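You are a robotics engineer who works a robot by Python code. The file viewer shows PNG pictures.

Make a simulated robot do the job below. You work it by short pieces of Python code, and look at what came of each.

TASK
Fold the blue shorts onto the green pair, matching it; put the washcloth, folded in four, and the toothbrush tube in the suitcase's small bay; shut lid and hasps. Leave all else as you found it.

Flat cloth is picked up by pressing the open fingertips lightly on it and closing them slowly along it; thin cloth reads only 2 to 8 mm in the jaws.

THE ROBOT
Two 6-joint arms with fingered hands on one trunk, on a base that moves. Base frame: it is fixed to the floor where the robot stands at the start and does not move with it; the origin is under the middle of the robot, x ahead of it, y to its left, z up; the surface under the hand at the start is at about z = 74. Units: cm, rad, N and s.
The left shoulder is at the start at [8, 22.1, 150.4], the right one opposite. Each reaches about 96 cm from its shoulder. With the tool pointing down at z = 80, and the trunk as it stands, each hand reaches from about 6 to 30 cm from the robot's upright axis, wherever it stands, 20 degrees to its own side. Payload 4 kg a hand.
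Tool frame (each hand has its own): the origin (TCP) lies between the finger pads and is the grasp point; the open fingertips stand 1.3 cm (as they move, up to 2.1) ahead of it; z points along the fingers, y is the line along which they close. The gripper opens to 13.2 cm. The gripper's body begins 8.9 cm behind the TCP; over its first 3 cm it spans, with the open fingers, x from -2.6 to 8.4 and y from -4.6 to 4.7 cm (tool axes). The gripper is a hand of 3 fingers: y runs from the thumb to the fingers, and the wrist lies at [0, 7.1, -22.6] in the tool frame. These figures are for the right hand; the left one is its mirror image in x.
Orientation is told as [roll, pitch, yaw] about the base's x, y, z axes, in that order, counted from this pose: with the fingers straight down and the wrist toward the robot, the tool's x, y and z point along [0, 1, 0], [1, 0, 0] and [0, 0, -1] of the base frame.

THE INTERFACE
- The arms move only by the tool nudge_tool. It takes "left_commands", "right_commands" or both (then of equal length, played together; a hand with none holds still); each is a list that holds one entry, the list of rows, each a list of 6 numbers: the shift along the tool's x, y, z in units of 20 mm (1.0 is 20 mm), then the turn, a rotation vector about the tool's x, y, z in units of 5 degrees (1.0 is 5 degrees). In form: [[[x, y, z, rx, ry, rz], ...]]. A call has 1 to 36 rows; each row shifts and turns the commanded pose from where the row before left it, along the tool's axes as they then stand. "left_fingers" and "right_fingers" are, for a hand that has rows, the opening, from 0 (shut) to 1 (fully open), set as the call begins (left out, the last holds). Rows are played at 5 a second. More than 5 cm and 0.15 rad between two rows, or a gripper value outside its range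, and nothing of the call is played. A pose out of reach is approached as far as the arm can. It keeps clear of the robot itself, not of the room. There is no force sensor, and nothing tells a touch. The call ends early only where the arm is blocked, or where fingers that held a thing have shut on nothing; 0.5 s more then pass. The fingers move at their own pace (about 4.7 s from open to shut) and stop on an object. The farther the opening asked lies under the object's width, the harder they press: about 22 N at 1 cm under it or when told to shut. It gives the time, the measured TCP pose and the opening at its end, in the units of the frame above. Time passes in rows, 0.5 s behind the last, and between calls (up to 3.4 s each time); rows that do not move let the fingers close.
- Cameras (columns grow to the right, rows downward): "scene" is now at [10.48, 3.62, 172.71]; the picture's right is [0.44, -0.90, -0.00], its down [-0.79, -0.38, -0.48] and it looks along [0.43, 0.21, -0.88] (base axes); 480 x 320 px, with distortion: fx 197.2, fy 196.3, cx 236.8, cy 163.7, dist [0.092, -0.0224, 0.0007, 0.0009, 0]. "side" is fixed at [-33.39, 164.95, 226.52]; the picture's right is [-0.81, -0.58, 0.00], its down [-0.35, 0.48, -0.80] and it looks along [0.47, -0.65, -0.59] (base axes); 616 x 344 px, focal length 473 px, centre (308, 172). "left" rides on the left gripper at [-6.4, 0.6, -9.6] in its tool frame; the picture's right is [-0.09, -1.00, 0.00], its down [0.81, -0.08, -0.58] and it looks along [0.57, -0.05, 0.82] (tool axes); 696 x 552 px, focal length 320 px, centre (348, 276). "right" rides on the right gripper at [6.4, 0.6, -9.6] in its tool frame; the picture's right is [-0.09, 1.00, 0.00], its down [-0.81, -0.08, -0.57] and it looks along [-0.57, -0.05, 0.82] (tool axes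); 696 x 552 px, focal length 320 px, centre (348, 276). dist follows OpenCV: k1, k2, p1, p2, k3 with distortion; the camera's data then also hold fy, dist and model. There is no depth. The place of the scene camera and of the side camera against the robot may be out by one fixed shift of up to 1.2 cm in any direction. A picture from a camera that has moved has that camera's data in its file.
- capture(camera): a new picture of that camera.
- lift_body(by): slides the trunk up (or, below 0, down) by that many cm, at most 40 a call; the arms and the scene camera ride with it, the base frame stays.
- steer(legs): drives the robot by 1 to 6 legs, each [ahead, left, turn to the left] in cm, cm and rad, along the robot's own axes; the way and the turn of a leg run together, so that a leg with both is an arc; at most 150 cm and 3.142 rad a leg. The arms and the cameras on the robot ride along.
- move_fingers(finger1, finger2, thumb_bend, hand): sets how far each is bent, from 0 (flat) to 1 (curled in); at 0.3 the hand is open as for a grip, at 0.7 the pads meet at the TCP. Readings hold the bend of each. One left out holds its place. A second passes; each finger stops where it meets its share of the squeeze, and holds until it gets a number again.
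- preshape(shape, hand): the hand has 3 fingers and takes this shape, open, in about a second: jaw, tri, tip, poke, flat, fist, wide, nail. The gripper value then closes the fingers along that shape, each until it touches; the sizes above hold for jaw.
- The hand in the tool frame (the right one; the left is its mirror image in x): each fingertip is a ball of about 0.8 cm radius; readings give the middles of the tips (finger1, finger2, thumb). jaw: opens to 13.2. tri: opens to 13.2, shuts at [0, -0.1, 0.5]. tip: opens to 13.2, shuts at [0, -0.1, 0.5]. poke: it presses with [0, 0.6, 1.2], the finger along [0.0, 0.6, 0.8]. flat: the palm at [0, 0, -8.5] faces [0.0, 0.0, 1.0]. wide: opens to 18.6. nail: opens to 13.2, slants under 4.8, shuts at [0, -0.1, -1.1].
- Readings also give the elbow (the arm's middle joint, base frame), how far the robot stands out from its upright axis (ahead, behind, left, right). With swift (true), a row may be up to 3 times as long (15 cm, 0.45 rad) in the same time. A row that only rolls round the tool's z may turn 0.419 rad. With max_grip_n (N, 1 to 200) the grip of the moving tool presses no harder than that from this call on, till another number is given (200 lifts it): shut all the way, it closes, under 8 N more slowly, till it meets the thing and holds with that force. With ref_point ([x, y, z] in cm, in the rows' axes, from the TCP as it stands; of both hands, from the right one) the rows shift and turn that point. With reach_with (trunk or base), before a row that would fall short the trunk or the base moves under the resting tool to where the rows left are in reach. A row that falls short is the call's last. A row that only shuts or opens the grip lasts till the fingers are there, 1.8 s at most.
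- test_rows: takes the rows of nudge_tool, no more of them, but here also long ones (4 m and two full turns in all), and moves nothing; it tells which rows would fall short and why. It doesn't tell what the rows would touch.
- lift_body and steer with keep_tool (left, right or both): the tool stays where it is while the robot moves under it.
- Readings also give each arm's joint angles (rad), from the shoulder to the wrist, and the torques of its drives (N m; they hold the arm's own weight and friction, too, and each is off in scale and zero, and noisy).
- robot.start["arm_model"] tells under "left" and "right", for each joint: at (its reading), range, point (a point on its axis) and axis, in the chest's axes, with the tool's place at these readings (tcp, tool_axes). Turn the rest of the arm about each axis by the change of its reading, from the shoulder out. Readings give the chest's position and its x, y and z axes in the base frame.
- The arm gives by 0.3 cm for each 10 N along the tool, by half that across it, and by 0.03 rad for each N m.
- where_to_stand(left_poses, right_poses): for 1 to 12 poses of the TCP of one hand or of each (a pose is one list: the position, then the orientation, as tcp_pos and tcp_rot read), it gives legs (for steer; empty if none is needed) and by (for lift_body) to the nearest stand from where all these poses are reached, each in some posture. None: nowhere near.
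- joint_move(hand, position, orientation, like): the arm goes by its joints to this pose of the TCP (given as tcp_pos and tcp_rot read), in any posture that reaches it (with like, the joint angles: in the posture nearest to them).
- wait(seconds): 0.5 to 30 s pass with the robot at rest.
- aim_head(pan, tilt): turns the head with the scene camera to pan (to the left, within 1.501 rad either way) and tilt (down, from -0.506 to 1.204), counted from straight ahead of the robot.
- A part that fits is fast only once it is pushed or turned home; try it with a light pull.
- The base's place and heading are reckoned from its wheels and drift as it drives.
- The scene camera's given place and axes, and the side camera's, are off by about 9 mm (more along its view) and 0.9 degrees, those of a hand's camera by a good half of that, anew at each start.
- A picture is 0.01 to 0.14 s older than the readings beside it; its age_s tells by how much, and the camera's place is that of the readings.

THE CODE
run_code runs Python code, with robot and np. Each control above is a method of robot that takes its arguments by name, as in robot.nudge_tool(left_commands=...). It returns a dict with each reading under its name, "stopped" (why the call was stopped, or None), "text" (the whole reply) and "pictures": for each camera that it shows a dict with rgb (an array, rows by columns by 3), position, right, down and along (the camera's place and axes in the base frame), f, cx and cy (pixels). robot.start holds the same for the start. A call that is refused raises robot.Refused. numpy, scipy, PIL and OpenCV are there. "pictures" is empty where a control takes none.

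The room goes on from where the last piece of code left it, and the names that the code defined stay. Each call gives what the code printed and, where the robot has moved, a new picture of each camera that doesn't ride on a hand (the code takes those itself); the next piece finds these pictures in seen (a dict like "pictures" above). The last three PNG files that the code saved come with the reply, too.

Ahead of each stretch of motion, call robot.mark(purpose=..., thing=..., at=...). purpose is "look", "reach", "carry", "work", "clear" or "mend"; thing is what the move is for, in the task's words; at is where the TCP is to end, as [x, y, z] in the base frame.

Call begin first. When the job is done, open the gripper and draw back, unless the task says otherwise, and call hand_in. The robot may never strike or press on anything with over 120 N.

Request:
begin()

```text
The code runs in /workdir/runs/start0.
t: 0.0
left_tcp_pos: [47.81, 50.12, 84.79]
left_tcp_rot: [-0.002, 0.002, 0.0]
left_grip_width: 13.2
left_shape: jaw
left_bend: [0.3, 0.3, 0.3]
left_fingertips: [[-1.18, 7.38, 0.48], [1.21, 7.36, 0.43], [-0.03, -7.5, 0.39]]
left_joint angles: [0.539, 0.529, 0.0, 0.787, -0.358, -1.916, -0.557]
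left_joint torques: [-0.19, 14.39, -0.48, 7.53, -0.31, -0.54, -0.07]
left_elbow: [27.0, 33.5, 119.9]
right_tcp_pos: [56.69, 1.09, 91.26]
right_tcp_rot: [-0.002, 0.002, 0.0]
right_grip_width: 13.2
right_shape: jaw
right_bend: [0.3, 0.3, 0.3]
right_fingertips: [[1.22, 7.4, 0.5], [-1.26, 7.44, 0.45], [0.01, -7.57, 0.39]]
right_joint angles: [-0.394, 0.705, 0.0, 0.672, 0.278, -2.019, 0.431]
right_joint torques: [0.16, 21.25, 0.01, 5.84, 0.09, -0.45, -0.15]
right_elbow: [33.1, -11.6, 124.3]
trunk travel left (down, up): [-75.6, 8.4]
robot x, y, heading: [-0.03, -0.21, -0.004]
stands out: [70.0, 29.0, 56.0, 31.0]
chest position: [0.47, 0.21, 150.38]
chest axes: [[1.0, 0.0, -0.0031], [0.0, 1.0, -0.0014], [0.0031, 0.0014, 1.0]]
head pan, tilt: [0.452, 1.068]
at 0 s; pictures: scene, side
```

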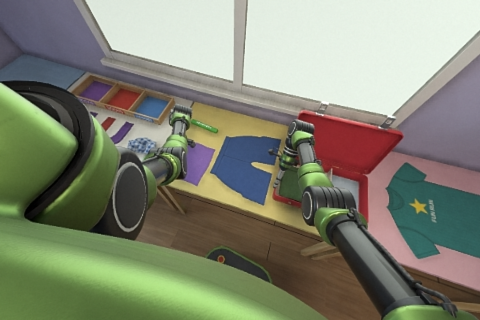

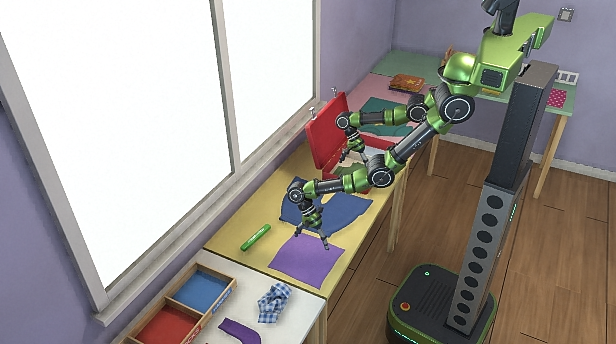

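```python
from PIL import Image
import cv2, json
print(robot.start.keys())
for k,v in robot.start.items():
    if k not in ('pictures','text'): print(k, v)
P={}
for c in ['scene','side','left','right']:
    r=robot.capture(camera=c)
    P[c]=r['pictures'][c]
    print(c,{k:v for k,v in P[c].items() if k!='rgb'})
def sv(name,img,s=1,crop=None):
    if crop: img=img[crop[1]:crop[3],crop[0]:crop[2]]
    img=cv2.resize(np.ascontiguousarray(img),None,fx=s,fy=s,interpolation=cv2.INTER_CUBIC)
    Image.fromarray(img).save(name)
sv('a.png',P['scene']['rgb'],4,(120,80,420,260))
sv('l.png',P['left']['rgb'],1.5)
sv('r.png',P['right']['rgb'],1.5)
```

```text
dict_keys(['stopped', 'text', 't', 'left_tcp_pos', 'left_tcp_rot', 'left_grip_width', 'left_shape', 'left_bend', 'left_fingertips', 'left_joint angles', 'left_joint torques', 'left_elbow', 'right_tcp_pos', 'right_tcp_rot', 'right_grip_width', 'right_shape', 'right_bend', 'right_fingertips', 'right_joint angles', 'right_joint torques', 'right_elbow', 'trunk travel left (down, up)', 'robot x, y, heading', 'stands out', 'chest position', 'chest axes', 'head pan, tilt', 'pictures', 'arm_model'])
stopped None
t 0.0
left_tcp_pos [47.81, 50.12, 84.79]
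left_tcp_rot [-0.002, 0.002, 0.0]
left_grip_width 13.2
left_shape jaw
left_bend [0.3, 0.3, 0.3]
left_fingertips [[-1.18, 7.38, 0.48], [1.21, 7.36, 0.43], [-0.03, -7.5, 0.39]]
left_joint angles [0.539, 0.529, 0.0, 0.787, -0.358, -1.916, -0.557]
left_joint torques [-0.19, 14.39, -0.48, 7.53, -0.31, -0.54, -0.07]
left_elbow [27.0, 33.5, 119.9]
right_tcp_pos [56.69, 1.09, 91.26]
right_tcp_rot [-0.002, 0.002, 0.0]
right_grip_width 13.2
right_shape jaw
right_bend [0.3, 0.3, 0.3]
right_fingertips [[1.22, 7.4, 0.5], [-1.26, 7.44, 0.45], [0.01, -7.57, 0.39]]
right_joint angles [-0.394, 0.705, 0.0, 0.672, 0.278, -2.019, 0.431]
right_joint torques [0.16, 21.25, 0.01, 5.84, 0.09, -0.45, -0.15]
right_elbow [33.1, -11.6, 124.3]
trunk travel left (down, up) [-75.6, 8.4]
robot x, y, heading [-0.03, -0.21, -0.004]
stands out [70.0, 29.0, 56.0, 31.0]
chest position [0.47, 0.21, 150.38]
chest axes [[1.0, 0.0, -0.0031], [0.0, 1.0, -0.0014], [0.0031, 0.0014, 1.0]]
head pan, tilt [0.452, 1.068]
arm_model {'left': {'at': [0.54, 0.52814, 0.0, 0.78679, -0.35797, -1.91585, -0.55676], 'range': [[-1.8675, 1.8675], [-1.15192, 2.16421], [0.0, 0.0], [0.03491, 2.56563], [-2.86234, 2.86234], [-2.00713, 2.00713], [-3.00197, 3.00197]], 'point': [[7.5, 21.86, 10.43], [7.53, 21.87, 0.07], [12.43, 24.8, -9.63], [26.65, 33.31, -30.33], [34.93, 38.27, -36.74], [54.24, 49.85, -42.55], [49.77, 49.85, -47.93]], 'axis': [[-0.0031, -0.0014, 1.0], [0.5141, -0.8577, 0.0004], [0.0, 0.0, 0.0], [0.5141, -0.8577, 0.0004], [-0.8306, -0.4977, 0.2498], [0.4065, -0.8485, -0.3388], [0.6391, -0.0009, 0.7691]], 'slides': [False, False, False, False, False, False, False], 'tcp': [47.28, 49.88, -65.14], 'tool_axes': [[-0.0002, 1.0, 0.0014], [1.0, 0.0002, 0.0048], [0.0048, 0.0014, -1.0]]}, 'right': {'at': [-0.39392, 0.70511, 0.0,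 0.67282, 0.27681, -2.02004, 0.43127], 'range': [[-1.8675, 1.8675], [-1.15192, 2.16421], [0.0, 0.0], [0.03491, 2.56563], [-2.86234, 2.86234], [-2.00713, 2.00713], [-3.00197, 3.00197]], 'point': [[7.5, -22.31, 10.37], [7.53, -22.29, 0.01], [14.29, -19.48, -8.54], [32.73, -11.82, -26.0], [41.99, -7.97, -31.79], [63.08, 0.8, -36.17], [58.61, 0.81, -41.55]], 'axis': [[0.0031, 0.0014, -1.0], [0.3838, -0.9234, -0.0001], [0.0, 0.0, 0.0], [0.3838, -0.9234, -0.0001], [0.9069, 0.377, -0.1884], [0.3217, -0.908, -0.2685], [-0.639, 0.0011, -0.7692]], 'slides': [False, False, False, False, False, False, False], 'tcp': [56.12, 0.83, -58.76], 'tool_axes': [[-0.0002, 1.0, 0.0015], [1.0, 0.0001, 0.0049], [0.0049, 0.0015, -1.0]]}}
scene {'position': array([ 10.48,   3.62, 172.71]), 'right': array([ 4.362e-01, -8.998e-01, -1.000e-04]), 'down': array([-0.79  , -0.3829, -0.4787]), 'along': array([ 0.4308,  0.2089, -0.878 ]), 'f': 197.2, 'cx': 236.8, 'cy': 163.7, 'fy': 196.3, 'dist': array([ 0.092 , -0.0224,  0.0007,  0.0009,  0.    ]), 'model': 'radial', 'age_s': 0.019}
side {'position': array([-33.39, 164.95, 226.52]), 'right': array([-0.8132, -0.5821,  0.    ]), 'down': array([-0.3461,  0.4835, -0.804 ]), 'along': array([ 0.468 , -0.6538, -0.5946]), 'f': 472.6, 'cx': 308.0, 'cy': 172.0, 'age_s': 0.029}
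left {'position': array([48.45, 43.67, 94.39]), 'right': array([-0.9956, -0.0935,  0.001 ]), 'down': array([-0.076 ,  0.816 ,  0.5731]), 'along': array([-0.0543,  0.5706, -0.8194]), 'f': 320.4, 'cx': 348.0, 'cy': 276.0, 'age_s': 0.019}
right {'position': array([ 57.21,   7.44, 100.76]), 'right': array([ 9.958e-01, -9.210e-02, -1.000e-04]), 'down': array([-0.0751, -0.8132,  0.5771]), 'along': array([-0.0532, -0.5746, -0.8167]), 'f': 320.4, 'cx': 348.0, 'cy': 276.0, 'age_s': 0.041}
at 0 s; pictures: a.png, l.png, r.png
```

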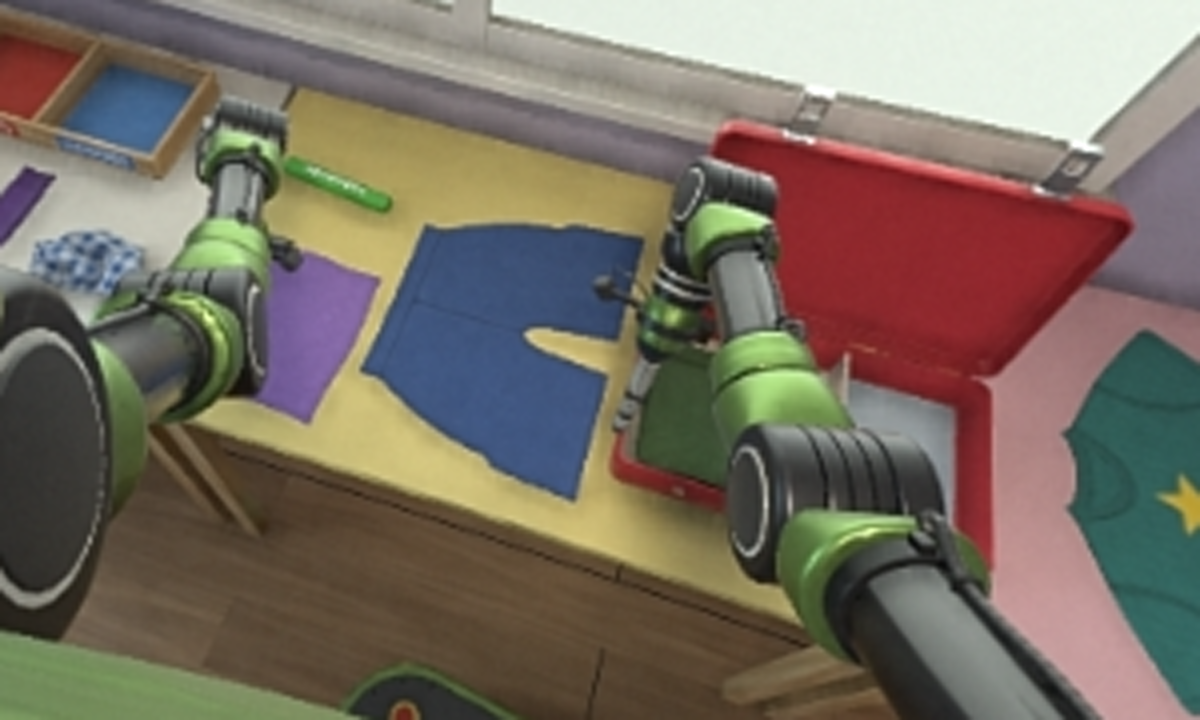

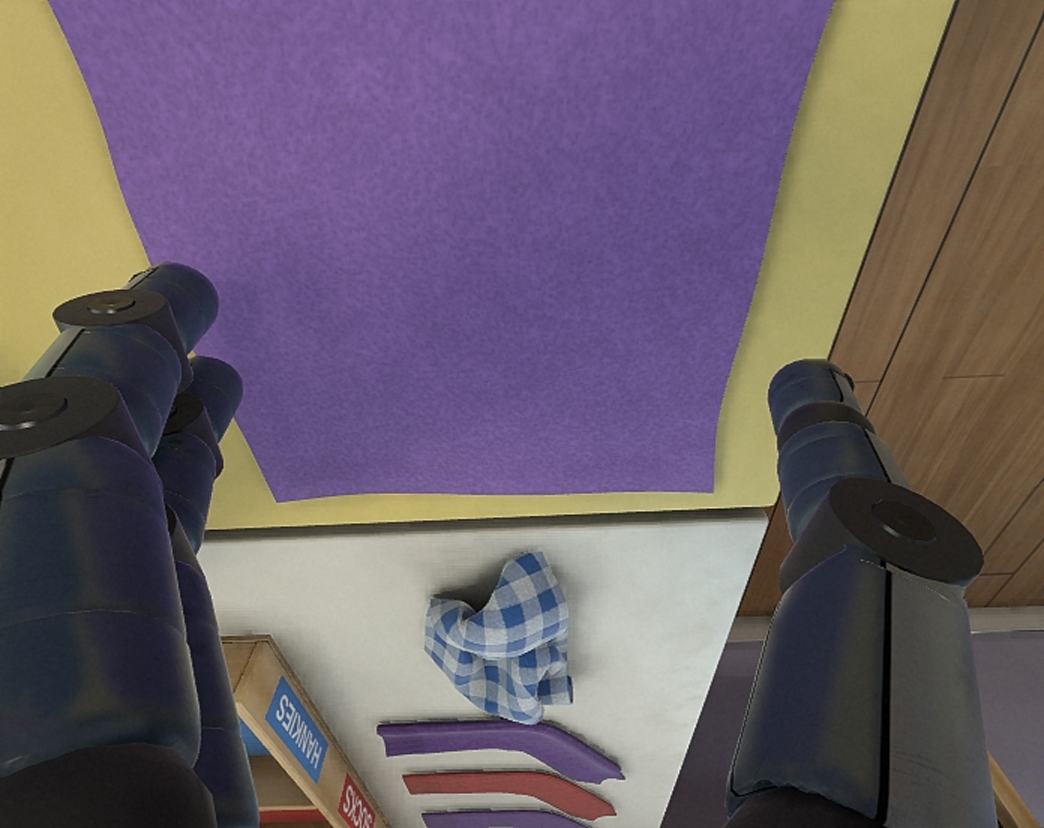

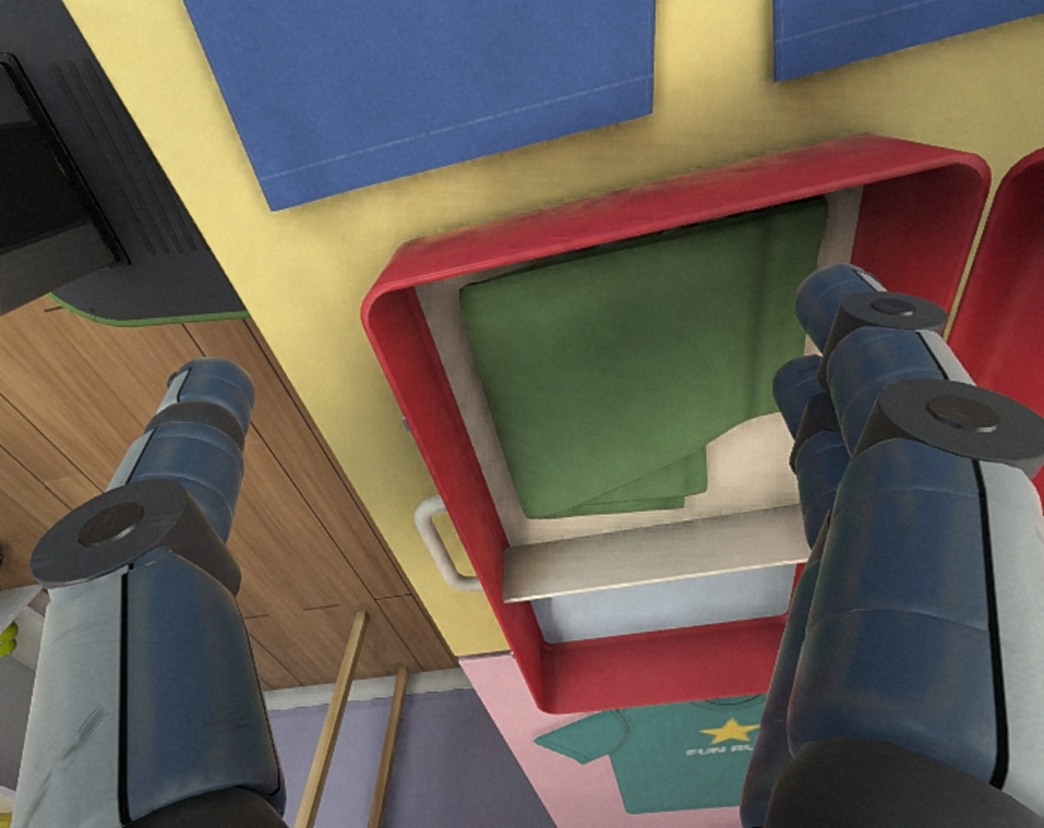

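```python
sv('a.png',P['side']['rgb'],5,(220,80,440,300))
sv('r.png',P['right']['rgb'],3,(230,80,620,490))
sv('b.png',P['scene']['rgb'],8,(260,95,410,235))
```

```text
at 0 s; pictures: a.png, r.png, b.png
```

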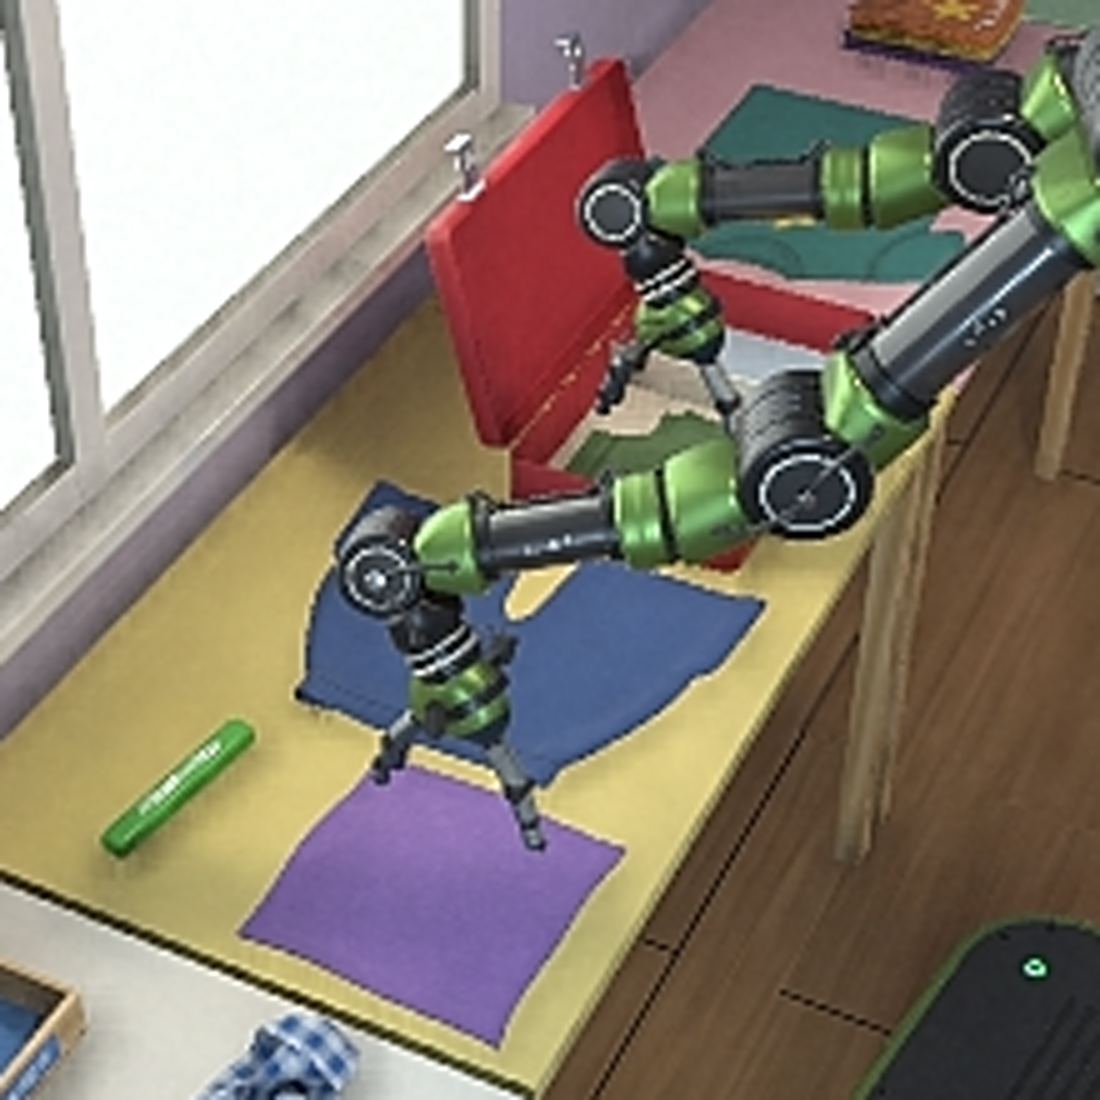

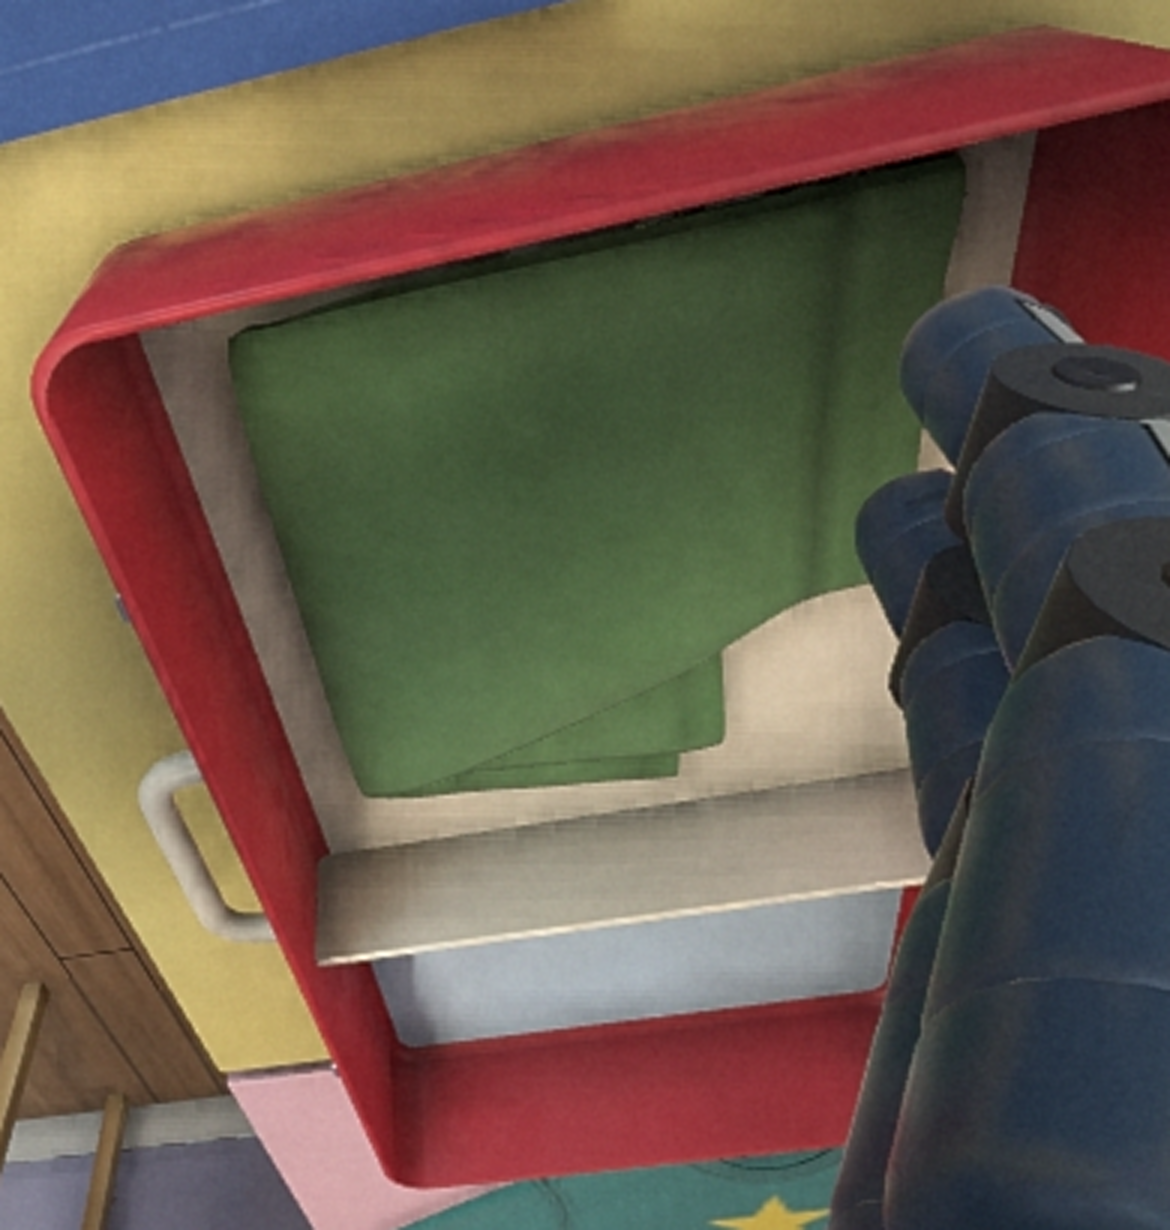

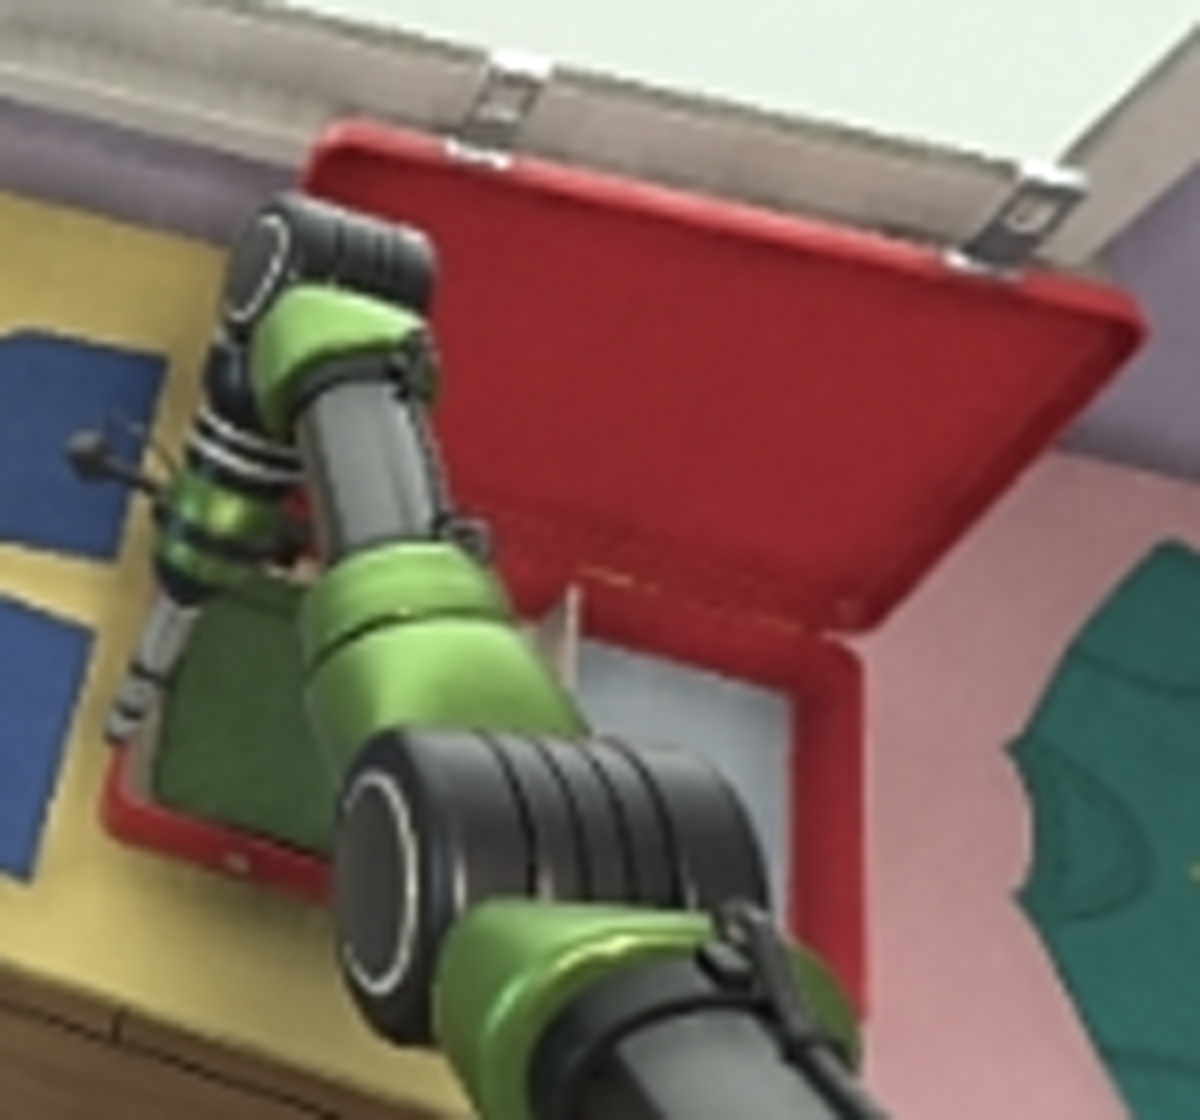

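```python
def proj(cam,X):
    X=np.asarray(X,float); d=X-cam['position']
    z=d@cam['along']; x=d@cam['right']/z; y=d@cam['down']/z
    if 'dist' in cam:
        k1,k2,p1,p2,k3=cam['dist']; r2=x*x+y*y; f=1+k1*r2+k2*r2*r2+k3*r2**3
        x,y=x*f+2*p1*x*y+p2*(r2+2*x*x), y*f+p1*(r2+2*y*y)+2*p2*x*y
    return np.stack([cam['cx']+cam['f']*x, cam['cy']+cam.get('fy',cam['f'])*y],-1)
def ray(cam,u,v):
    if 'dist' in cam:
        K=np.array([[cam['f'],0,cam['cx']],[0,cam['fy'],cam['cy']],[0,0,1]])
        x,y=cv2.undistortPoints(np.array([[[u,v]]],float),K,np.array(cam['dist'],float))[0,0]
    else: x,y=(u-cam['cx'])/cam['f'],(v-cam['cy'])/cam['f']
    d=cam['along']+x*cam['right']+y*cam['down']; return d/np.linalg.norm(d)
def bp(cam,u,v,z=74):
    d=ray(cam,u,v); return cam['position']+d*(z-cam['position'][2])/d[2]
def tri(obs):
    A=np.zeros((3,3));b=np.zeros(3)
    for cam,u,v in obs:
        d=ray(cam,u,v);M=np.eye(3)-np.outer(d,d);A+=M;b+=M@cam['position']
    X=np.linalg.solve(A,b)
    return X,[np.round(proj(c,X)-[u,v],1) for c,u,v in obs]
def ortho(cam,xr,yr,z=74,s=10,grid=5,name=None):
    xs=np.arange(xr[1],xr[0],-1/s); ys=np.arange(yr[1],yr[0],-1/s)
    Y,X=np.meshgrid(ys,xs)
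    pts=np.stack([X,Y,np.full_like(X,z)],-1)
    uv=proj(cam,pts).astype(np.float32)
    uv[((pts-cam['position'])@cam['along'])<1]=-10
    im=cv2.remap(cam['rgb'],uv[...,0],uv[...,1],cv2.INTER_CUBIC)
    if grid:
        ov=im.copy()
        for x in range(int(np.ceil(xr[0]/grid))*grid,int(xr[1])+1,grid):
            r=int(round((xr[1]-x)*s)); cv2.line(ov,(0,r),(im.shape[1],r),(255,255,255),1)
        for y in range(int(np.ceil(yr[0]/grid))*grid,int(yr[1])+1,grid):
            c=int(round((yr[1]-y)*s)); cv2.line(ov,(c,0),(c,im.shape[0]),(255,255,255),1)
        im=cv2.addWeighted(im,0.75,ov,0.25,0)
        for x in range(int(np.ceil(xr[0]/grid))*grid,int(xr[1])+1,grid):
            r=int(round((xr[1]-x)*s)); cv2.putText(im,str(x),(2,r+4),0,0.45,(255,255,0),1)
        for y in range(int(np.ceil(yr[0]/grid))*grid,int(yr[1])+1,grid):
            c=int(round((yr[1]-y)*s)); cv2.putText(im,str(y),(c-10,12),0,0.45,(255,255,0),1)
    if name: Image.fromarray(im).save(name)
    return im
P0=dict(P)
ortho(P['scene'],(25,100),(-50,80),name='a.png');
ortho(P['side'],(25,100),(-50,80),name='b.png');
a=ortho(P['left'],(25,100),(20,80)); b=ortho(P['right'],(25,100),(-50,20)); Image.fromarray(np.hstack([a,b])).save('c.png')
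```

```text
at 0 s; pictures: a.png, b.png, c.png
```

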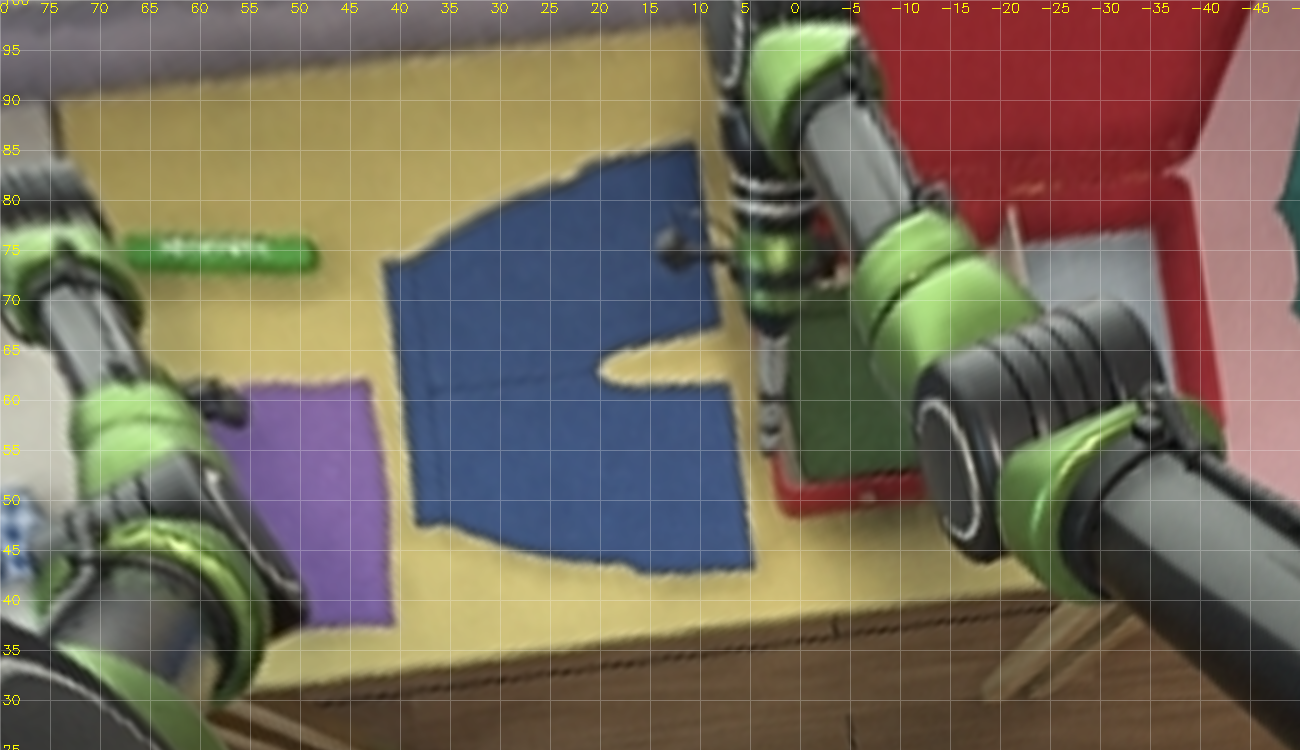

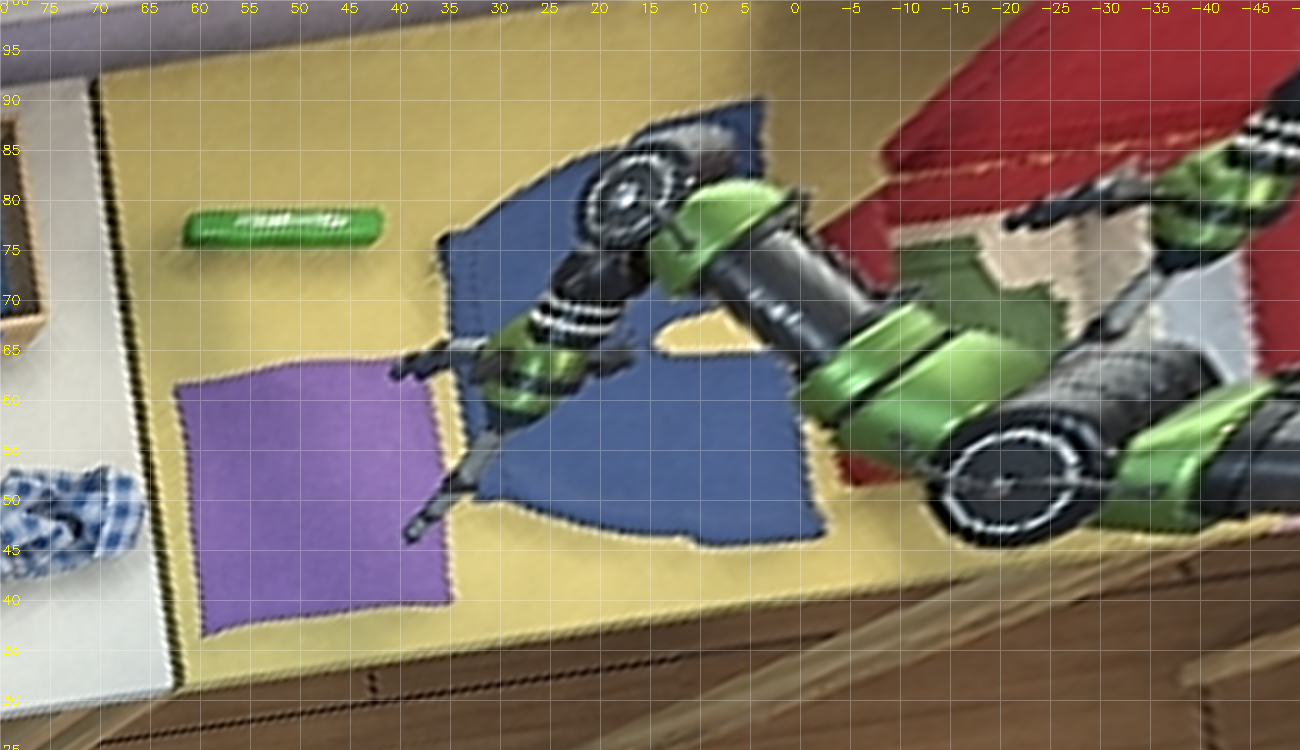

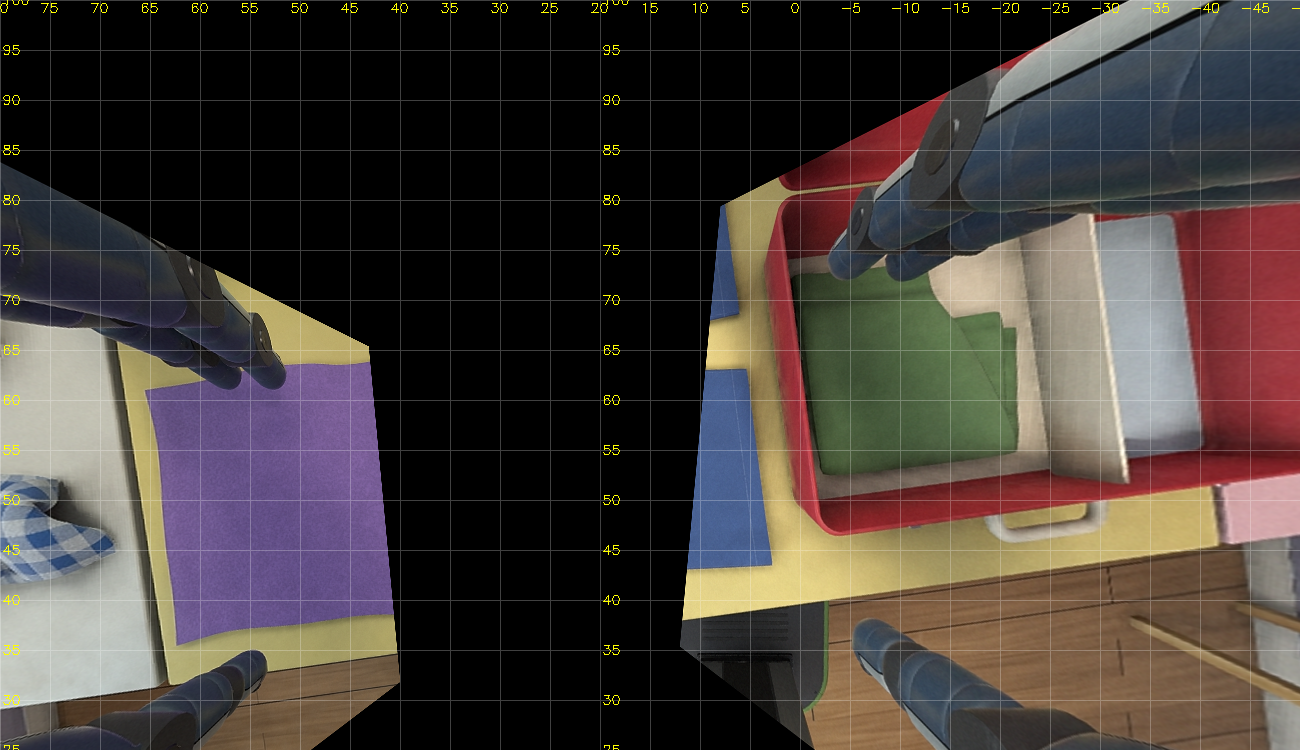

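```python
from scipy.spatial.transform import Rotation as Rot, Slerp
from scipy.optimize import least_squares
R0=np.array([[0,1,0],[1,0,0],[0,0,-1.]]).T
def Rrpy(r): return Rot.from_euler('xyz',r).as_matrix()@R0
def rpyR(R): return Rot.from_matrix(R@R0.T).as_euler('xyz')
AM=robot.start['arm_model']
def fk(h,q,full=False):
    m=AM[h]; R=np.eye(3); t=np.zeros(3); pts=[]
    for i in range(7):
        a=np.array(m['axis'][i]); p=np.array(m['point'][i]); pts.append(R@p+t)
        if np.linalg.norm(a)<.5: continue
        Ri=Rot.from_rotvec(a/np.linalg.norm(a)*(q[i]-m['at'][i])).as_matrix()
        t=t+R@(p-Ri@p); R=R@Ri
    T=R@np.array(m['tool_axes']).T; p=R@np.array(m['tcp'])+t
    return (p,T,pts) if full else (p,T)
S=dict(robot.start)
def chest(S_=None):
    S_=S_ or S
    return np.array(S_['chest position']),np.array(S_['chest axes']).T
def ik(h,p,R,q0=None,ch=None):
    c,C=ch or chest(); p=C.T@(np.array(p)-c); R=C.T@R
    q0=np.array(q0 if q0 is not None else S[h+'_joint angles'],float); idx=[0,1,3,4,5,6]
    rg=np.array(AM[h]['range'])[idx]
    def f(x):
        q=np.zeros(7);q[idx]=x; pp,T=fk(h,q)
        return np.r_[pp-p,20*Rot.from_matrix(T@R.T).as_rotvec()]
    r=least_squares(f,np.clip(q0[idx],rg[:,0]+1e-3,rg[:,1]-1e-3),bounds=(rg[:,0],rg[:,1]))
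    q=np.zeros(7);q[idx]=r.x
    return q,np.linalg.norm(r.fun)
np.set_printoptions(precision=2,suppress=True,linewidth=160)
for h in ['left','right']:
    p,T=fk(h,S[h+'_joint angles']); c,C=chest(); print(C@p+c,rpyR(C@T))
def zoomgrid(cam,pts,name,w=12,s=12):
    tiles=[]
    for (u,v) in pts:
        u0,v0=int(round(u))-w,int(round(v))-w
        im=cv2.copyMakeBorder(cam['rgb'],50,50,50,50,cv2.BORDER_CONSTANT)[v0+50:v0+50+2*w+1,u0+50:u0+50+2*w+1]
        im=cv2.resize(im,None,fx=s,fy=s,interpolation=cv2.INTER_CUBIC)
        c=(int((u-u0+.5)*s),int((v-v0+.5)*s)); cv2.drawMarker(im,c,(255,0,0),cv2.MARKER_CROSS,14,1)
        cv2.putText(im,'%.1f,%.1f'%(u,v),(3,14),0,.5,(255,255,255),1); tiles.append(im)
    while len(tiles)%4: tiles.append(np.zeros_like(tiles[0]))
    Image.fromarray(np.vstack([np.hstack(tiles[i:i+4]) for i in range(0,len(tiles),4)])).save(name)
def tipsW(h,S_=None):
    S_=S_ or S
    return np.array(S_[h+'_tcp_pos'])+np.array(S_[h+'_fingertips'])@Rrpy(S_[h+'_tcp_rot']).T
f4=lambda u,v:(120+(u+.5)/4-.5,80+(v+.5)/4-.5)
f5=lambda u,v:(220+(u+.5)/5-.5,80+(v+.5)/5-.5)
f15=lambda u,v:((u+.5)/1.5-.5,(v+.5)/1.5-.5)
sc={'wFR':f4(380,278),'wNR':f4(308,423),'sWF':f4(424,225),'sWN':f4(361,370),'sHF':f4(644,238),'sHFi':f4(617,341),'sHNi':f4(607,376),'sHN':f4(576,501),'tFL':f4(297,88)}
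sd={'wFL':f5(240,934),'wNL':f5(499,1050),'wNR':f5(626,850),'sWF':f5(295,696),'sHF':f5(380,481),'sHN':f5(767,601),'tNL':f5(537,1090),'sWN':f5(546,785)}
lf={'wFL':f15(277,502),'wNL':f15(713,492),'tNL':f15(765,507)}
rt={'sHN':f15(272,211),'sHNi':f15(652,113),'sHFi':f15(775,82)}
zoomgrid(P['scene'],list(sc.values()),'a.png')
zoomgrid(P['side'],list(sd.values())+list(proj(P['side'],tipsW('left')))+list(proj(P['side'],tipsW('right'))),'b.png')
for h in ['left','right']:
    im=P[h]['rgb'].copy()
    for t in tipsW(h):
        u,v=proj(P[h],t); r=0.8*320.4/((t-P[h]['position'])@P[h]['along']); cv2.circle(im,(int(u),int(v)),int(r),(255,0,0),1)
    P[h+'_ov']=im
Image.fromarray(np.hstack([P['left_ov'],P['right_ov']])).save('c.png')
```

```text
[47.63 49.99 85.07] [ 0. -0. -0.]
[56.39  0.99 91.41] [ 0. -0. -0.]
at 0 s; pictures: a.png, b.png, c.png
```

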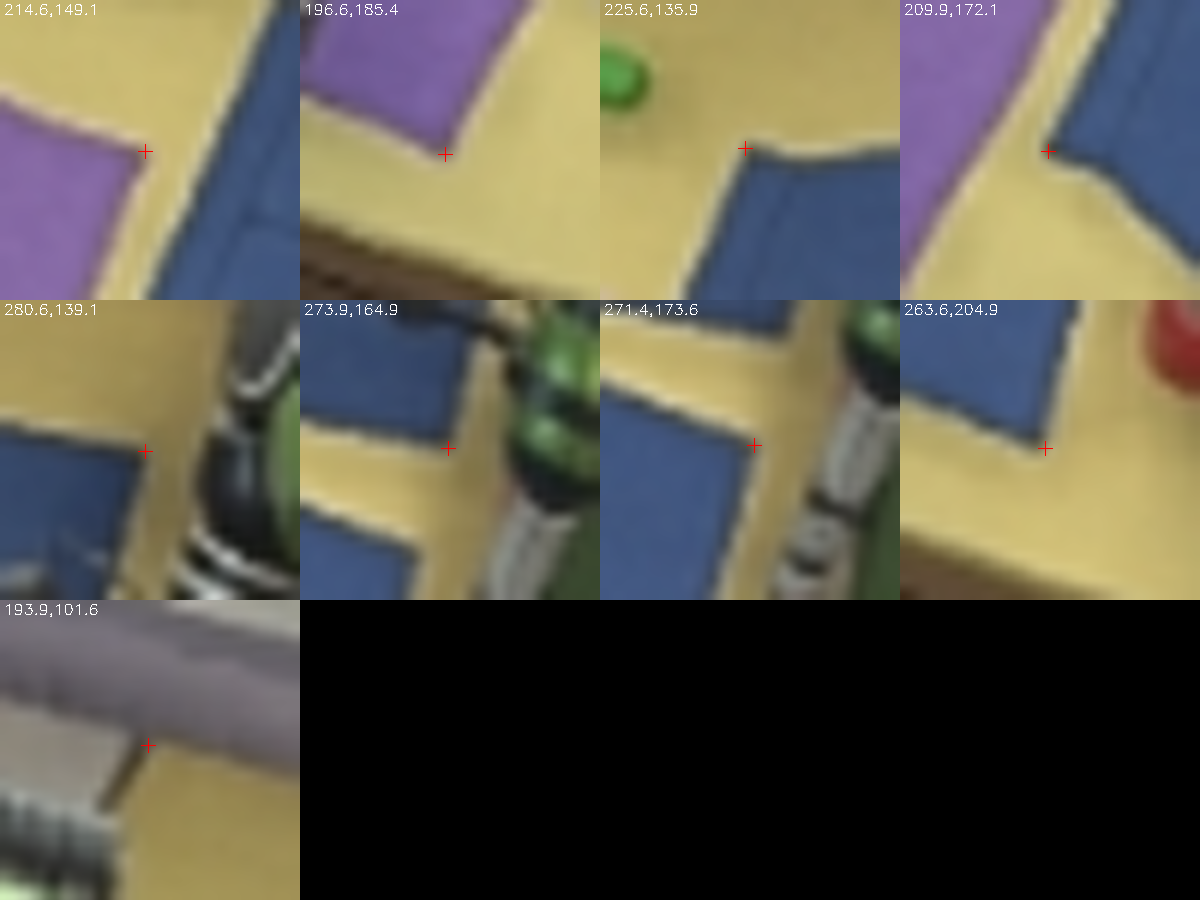

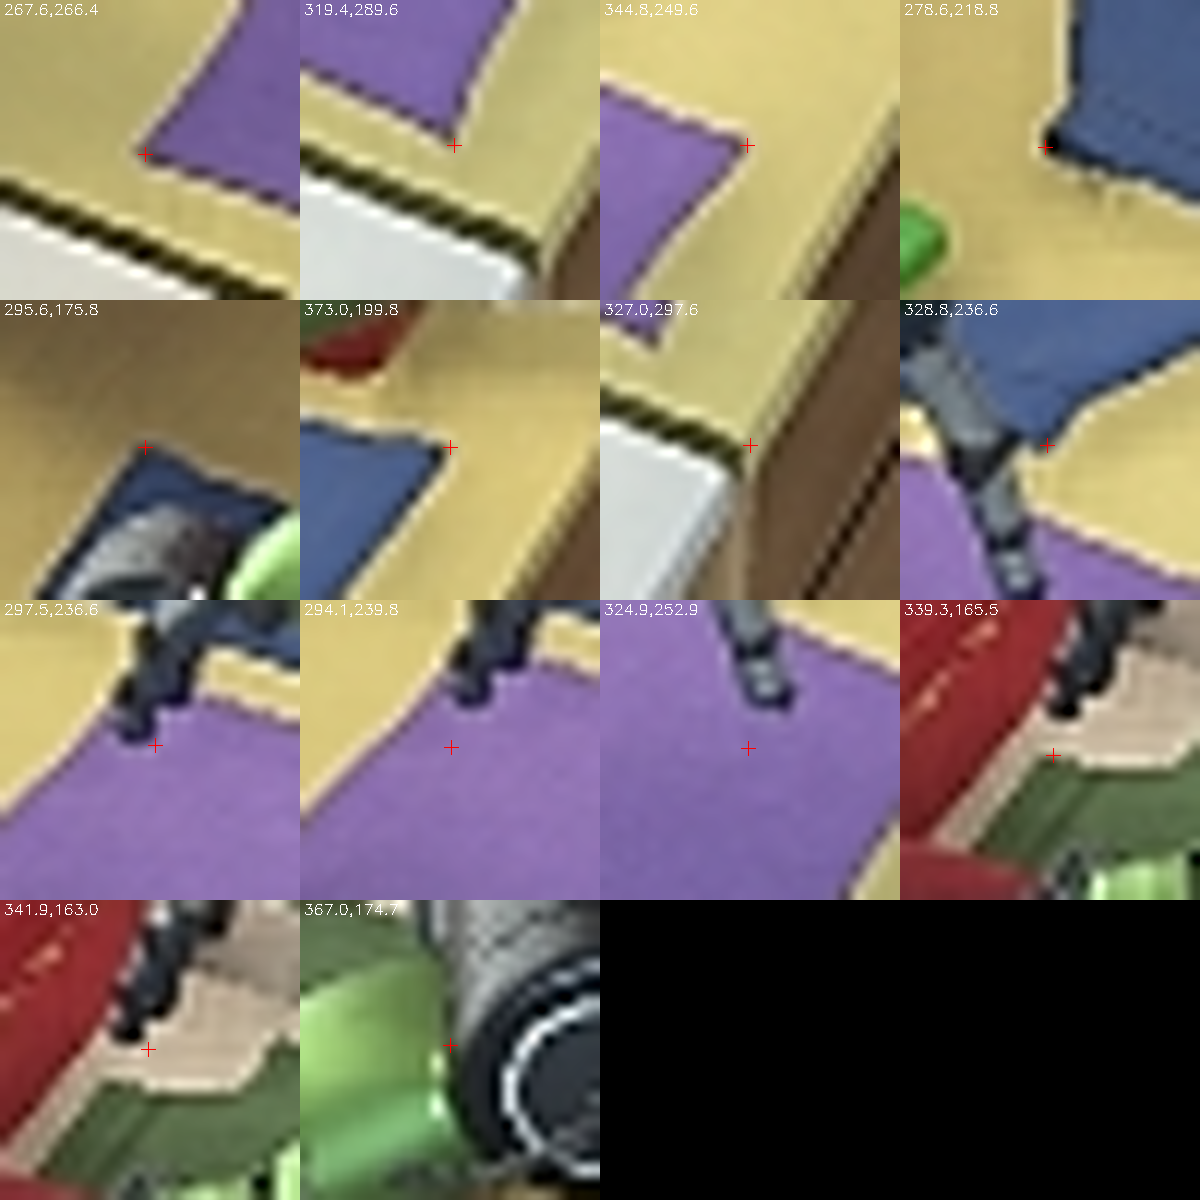

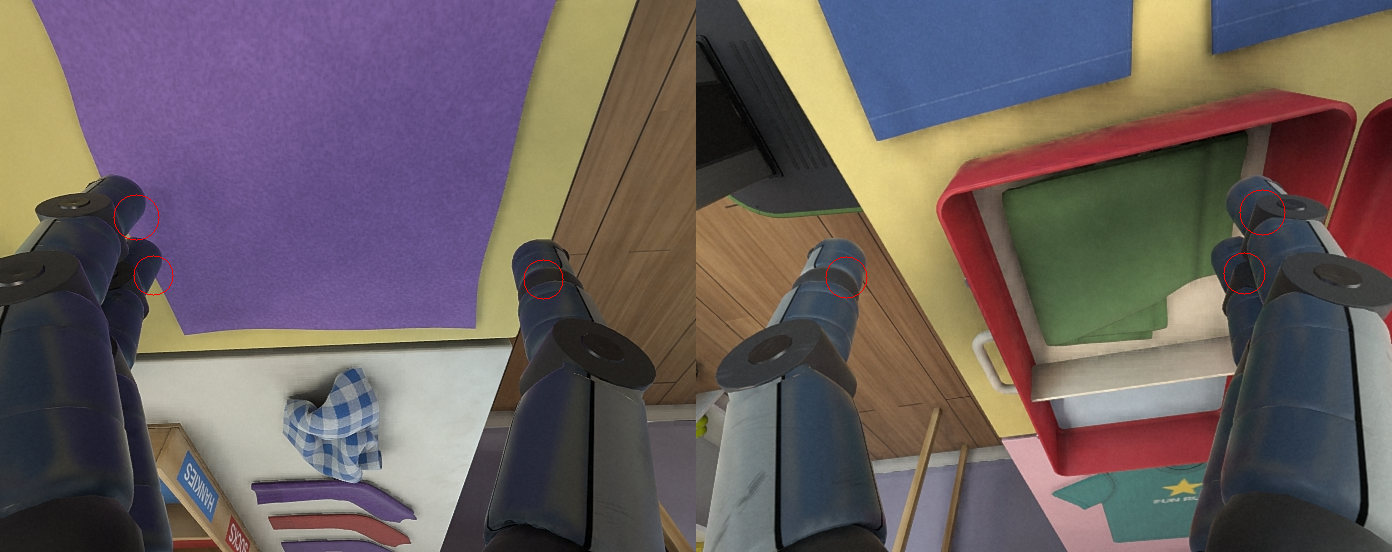

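```python
def crop(cam,box,s,step=10,img=None):
    img=cam['rgb'] if img is None else img
    x0,y0,x1,y1=box
    im=cv2.resize(np.ascontiguousarray(img[y0:y1,x0:x1]),None,fx=s,fy=s,interpolation=cv2.INTER_CUBIC)
    for u in range((x0//step+1)*step,x1,step):
        c=int((u-x0+.5)*s); cv2.line(im,(c,0),(c,6),(255,255,0),1); cv2.putText(im,str(u),(c-12,18),0,.38,(255,255,0),1)
    for v in range((y0//step+1)*step,y1,step):
        r=int((v-y0+.5)*s); cv2.line(im,(0,r),(6,r),(255,255,0),1); cv2.putText(im,str(v),(8,r+4),0,.38,(255,255,0),1)
    return im
def circ(im,box,s,cs):
    for u,v,r in cs: cv2.circle(im,(int((u-box[0]+.5)*s),int((v-box[1]+.5)*s)),int(r*s),(255,0,0),1)
    return im
T=[]
for h,box,cs in [('left',(70,160,190,310),[(122,200,23),(141,257,20)]),('left',(485,200,605,350),[(534,262,22)]),('right',(500,160,620,310),[(554,200,23),(535,257,20)]),('right',(90,200,210,350),[(147,261,22)])]:
    T.append(circ(crop(P[h],box,5,20),box,5,cs))
Image.fromarray(np.hstack(T[:2])).save('a.png');Image.fromarray(np.hstack(T[2:])).save('b.png')
```

```text
at 0 s; pictures: a.png, b.png
```

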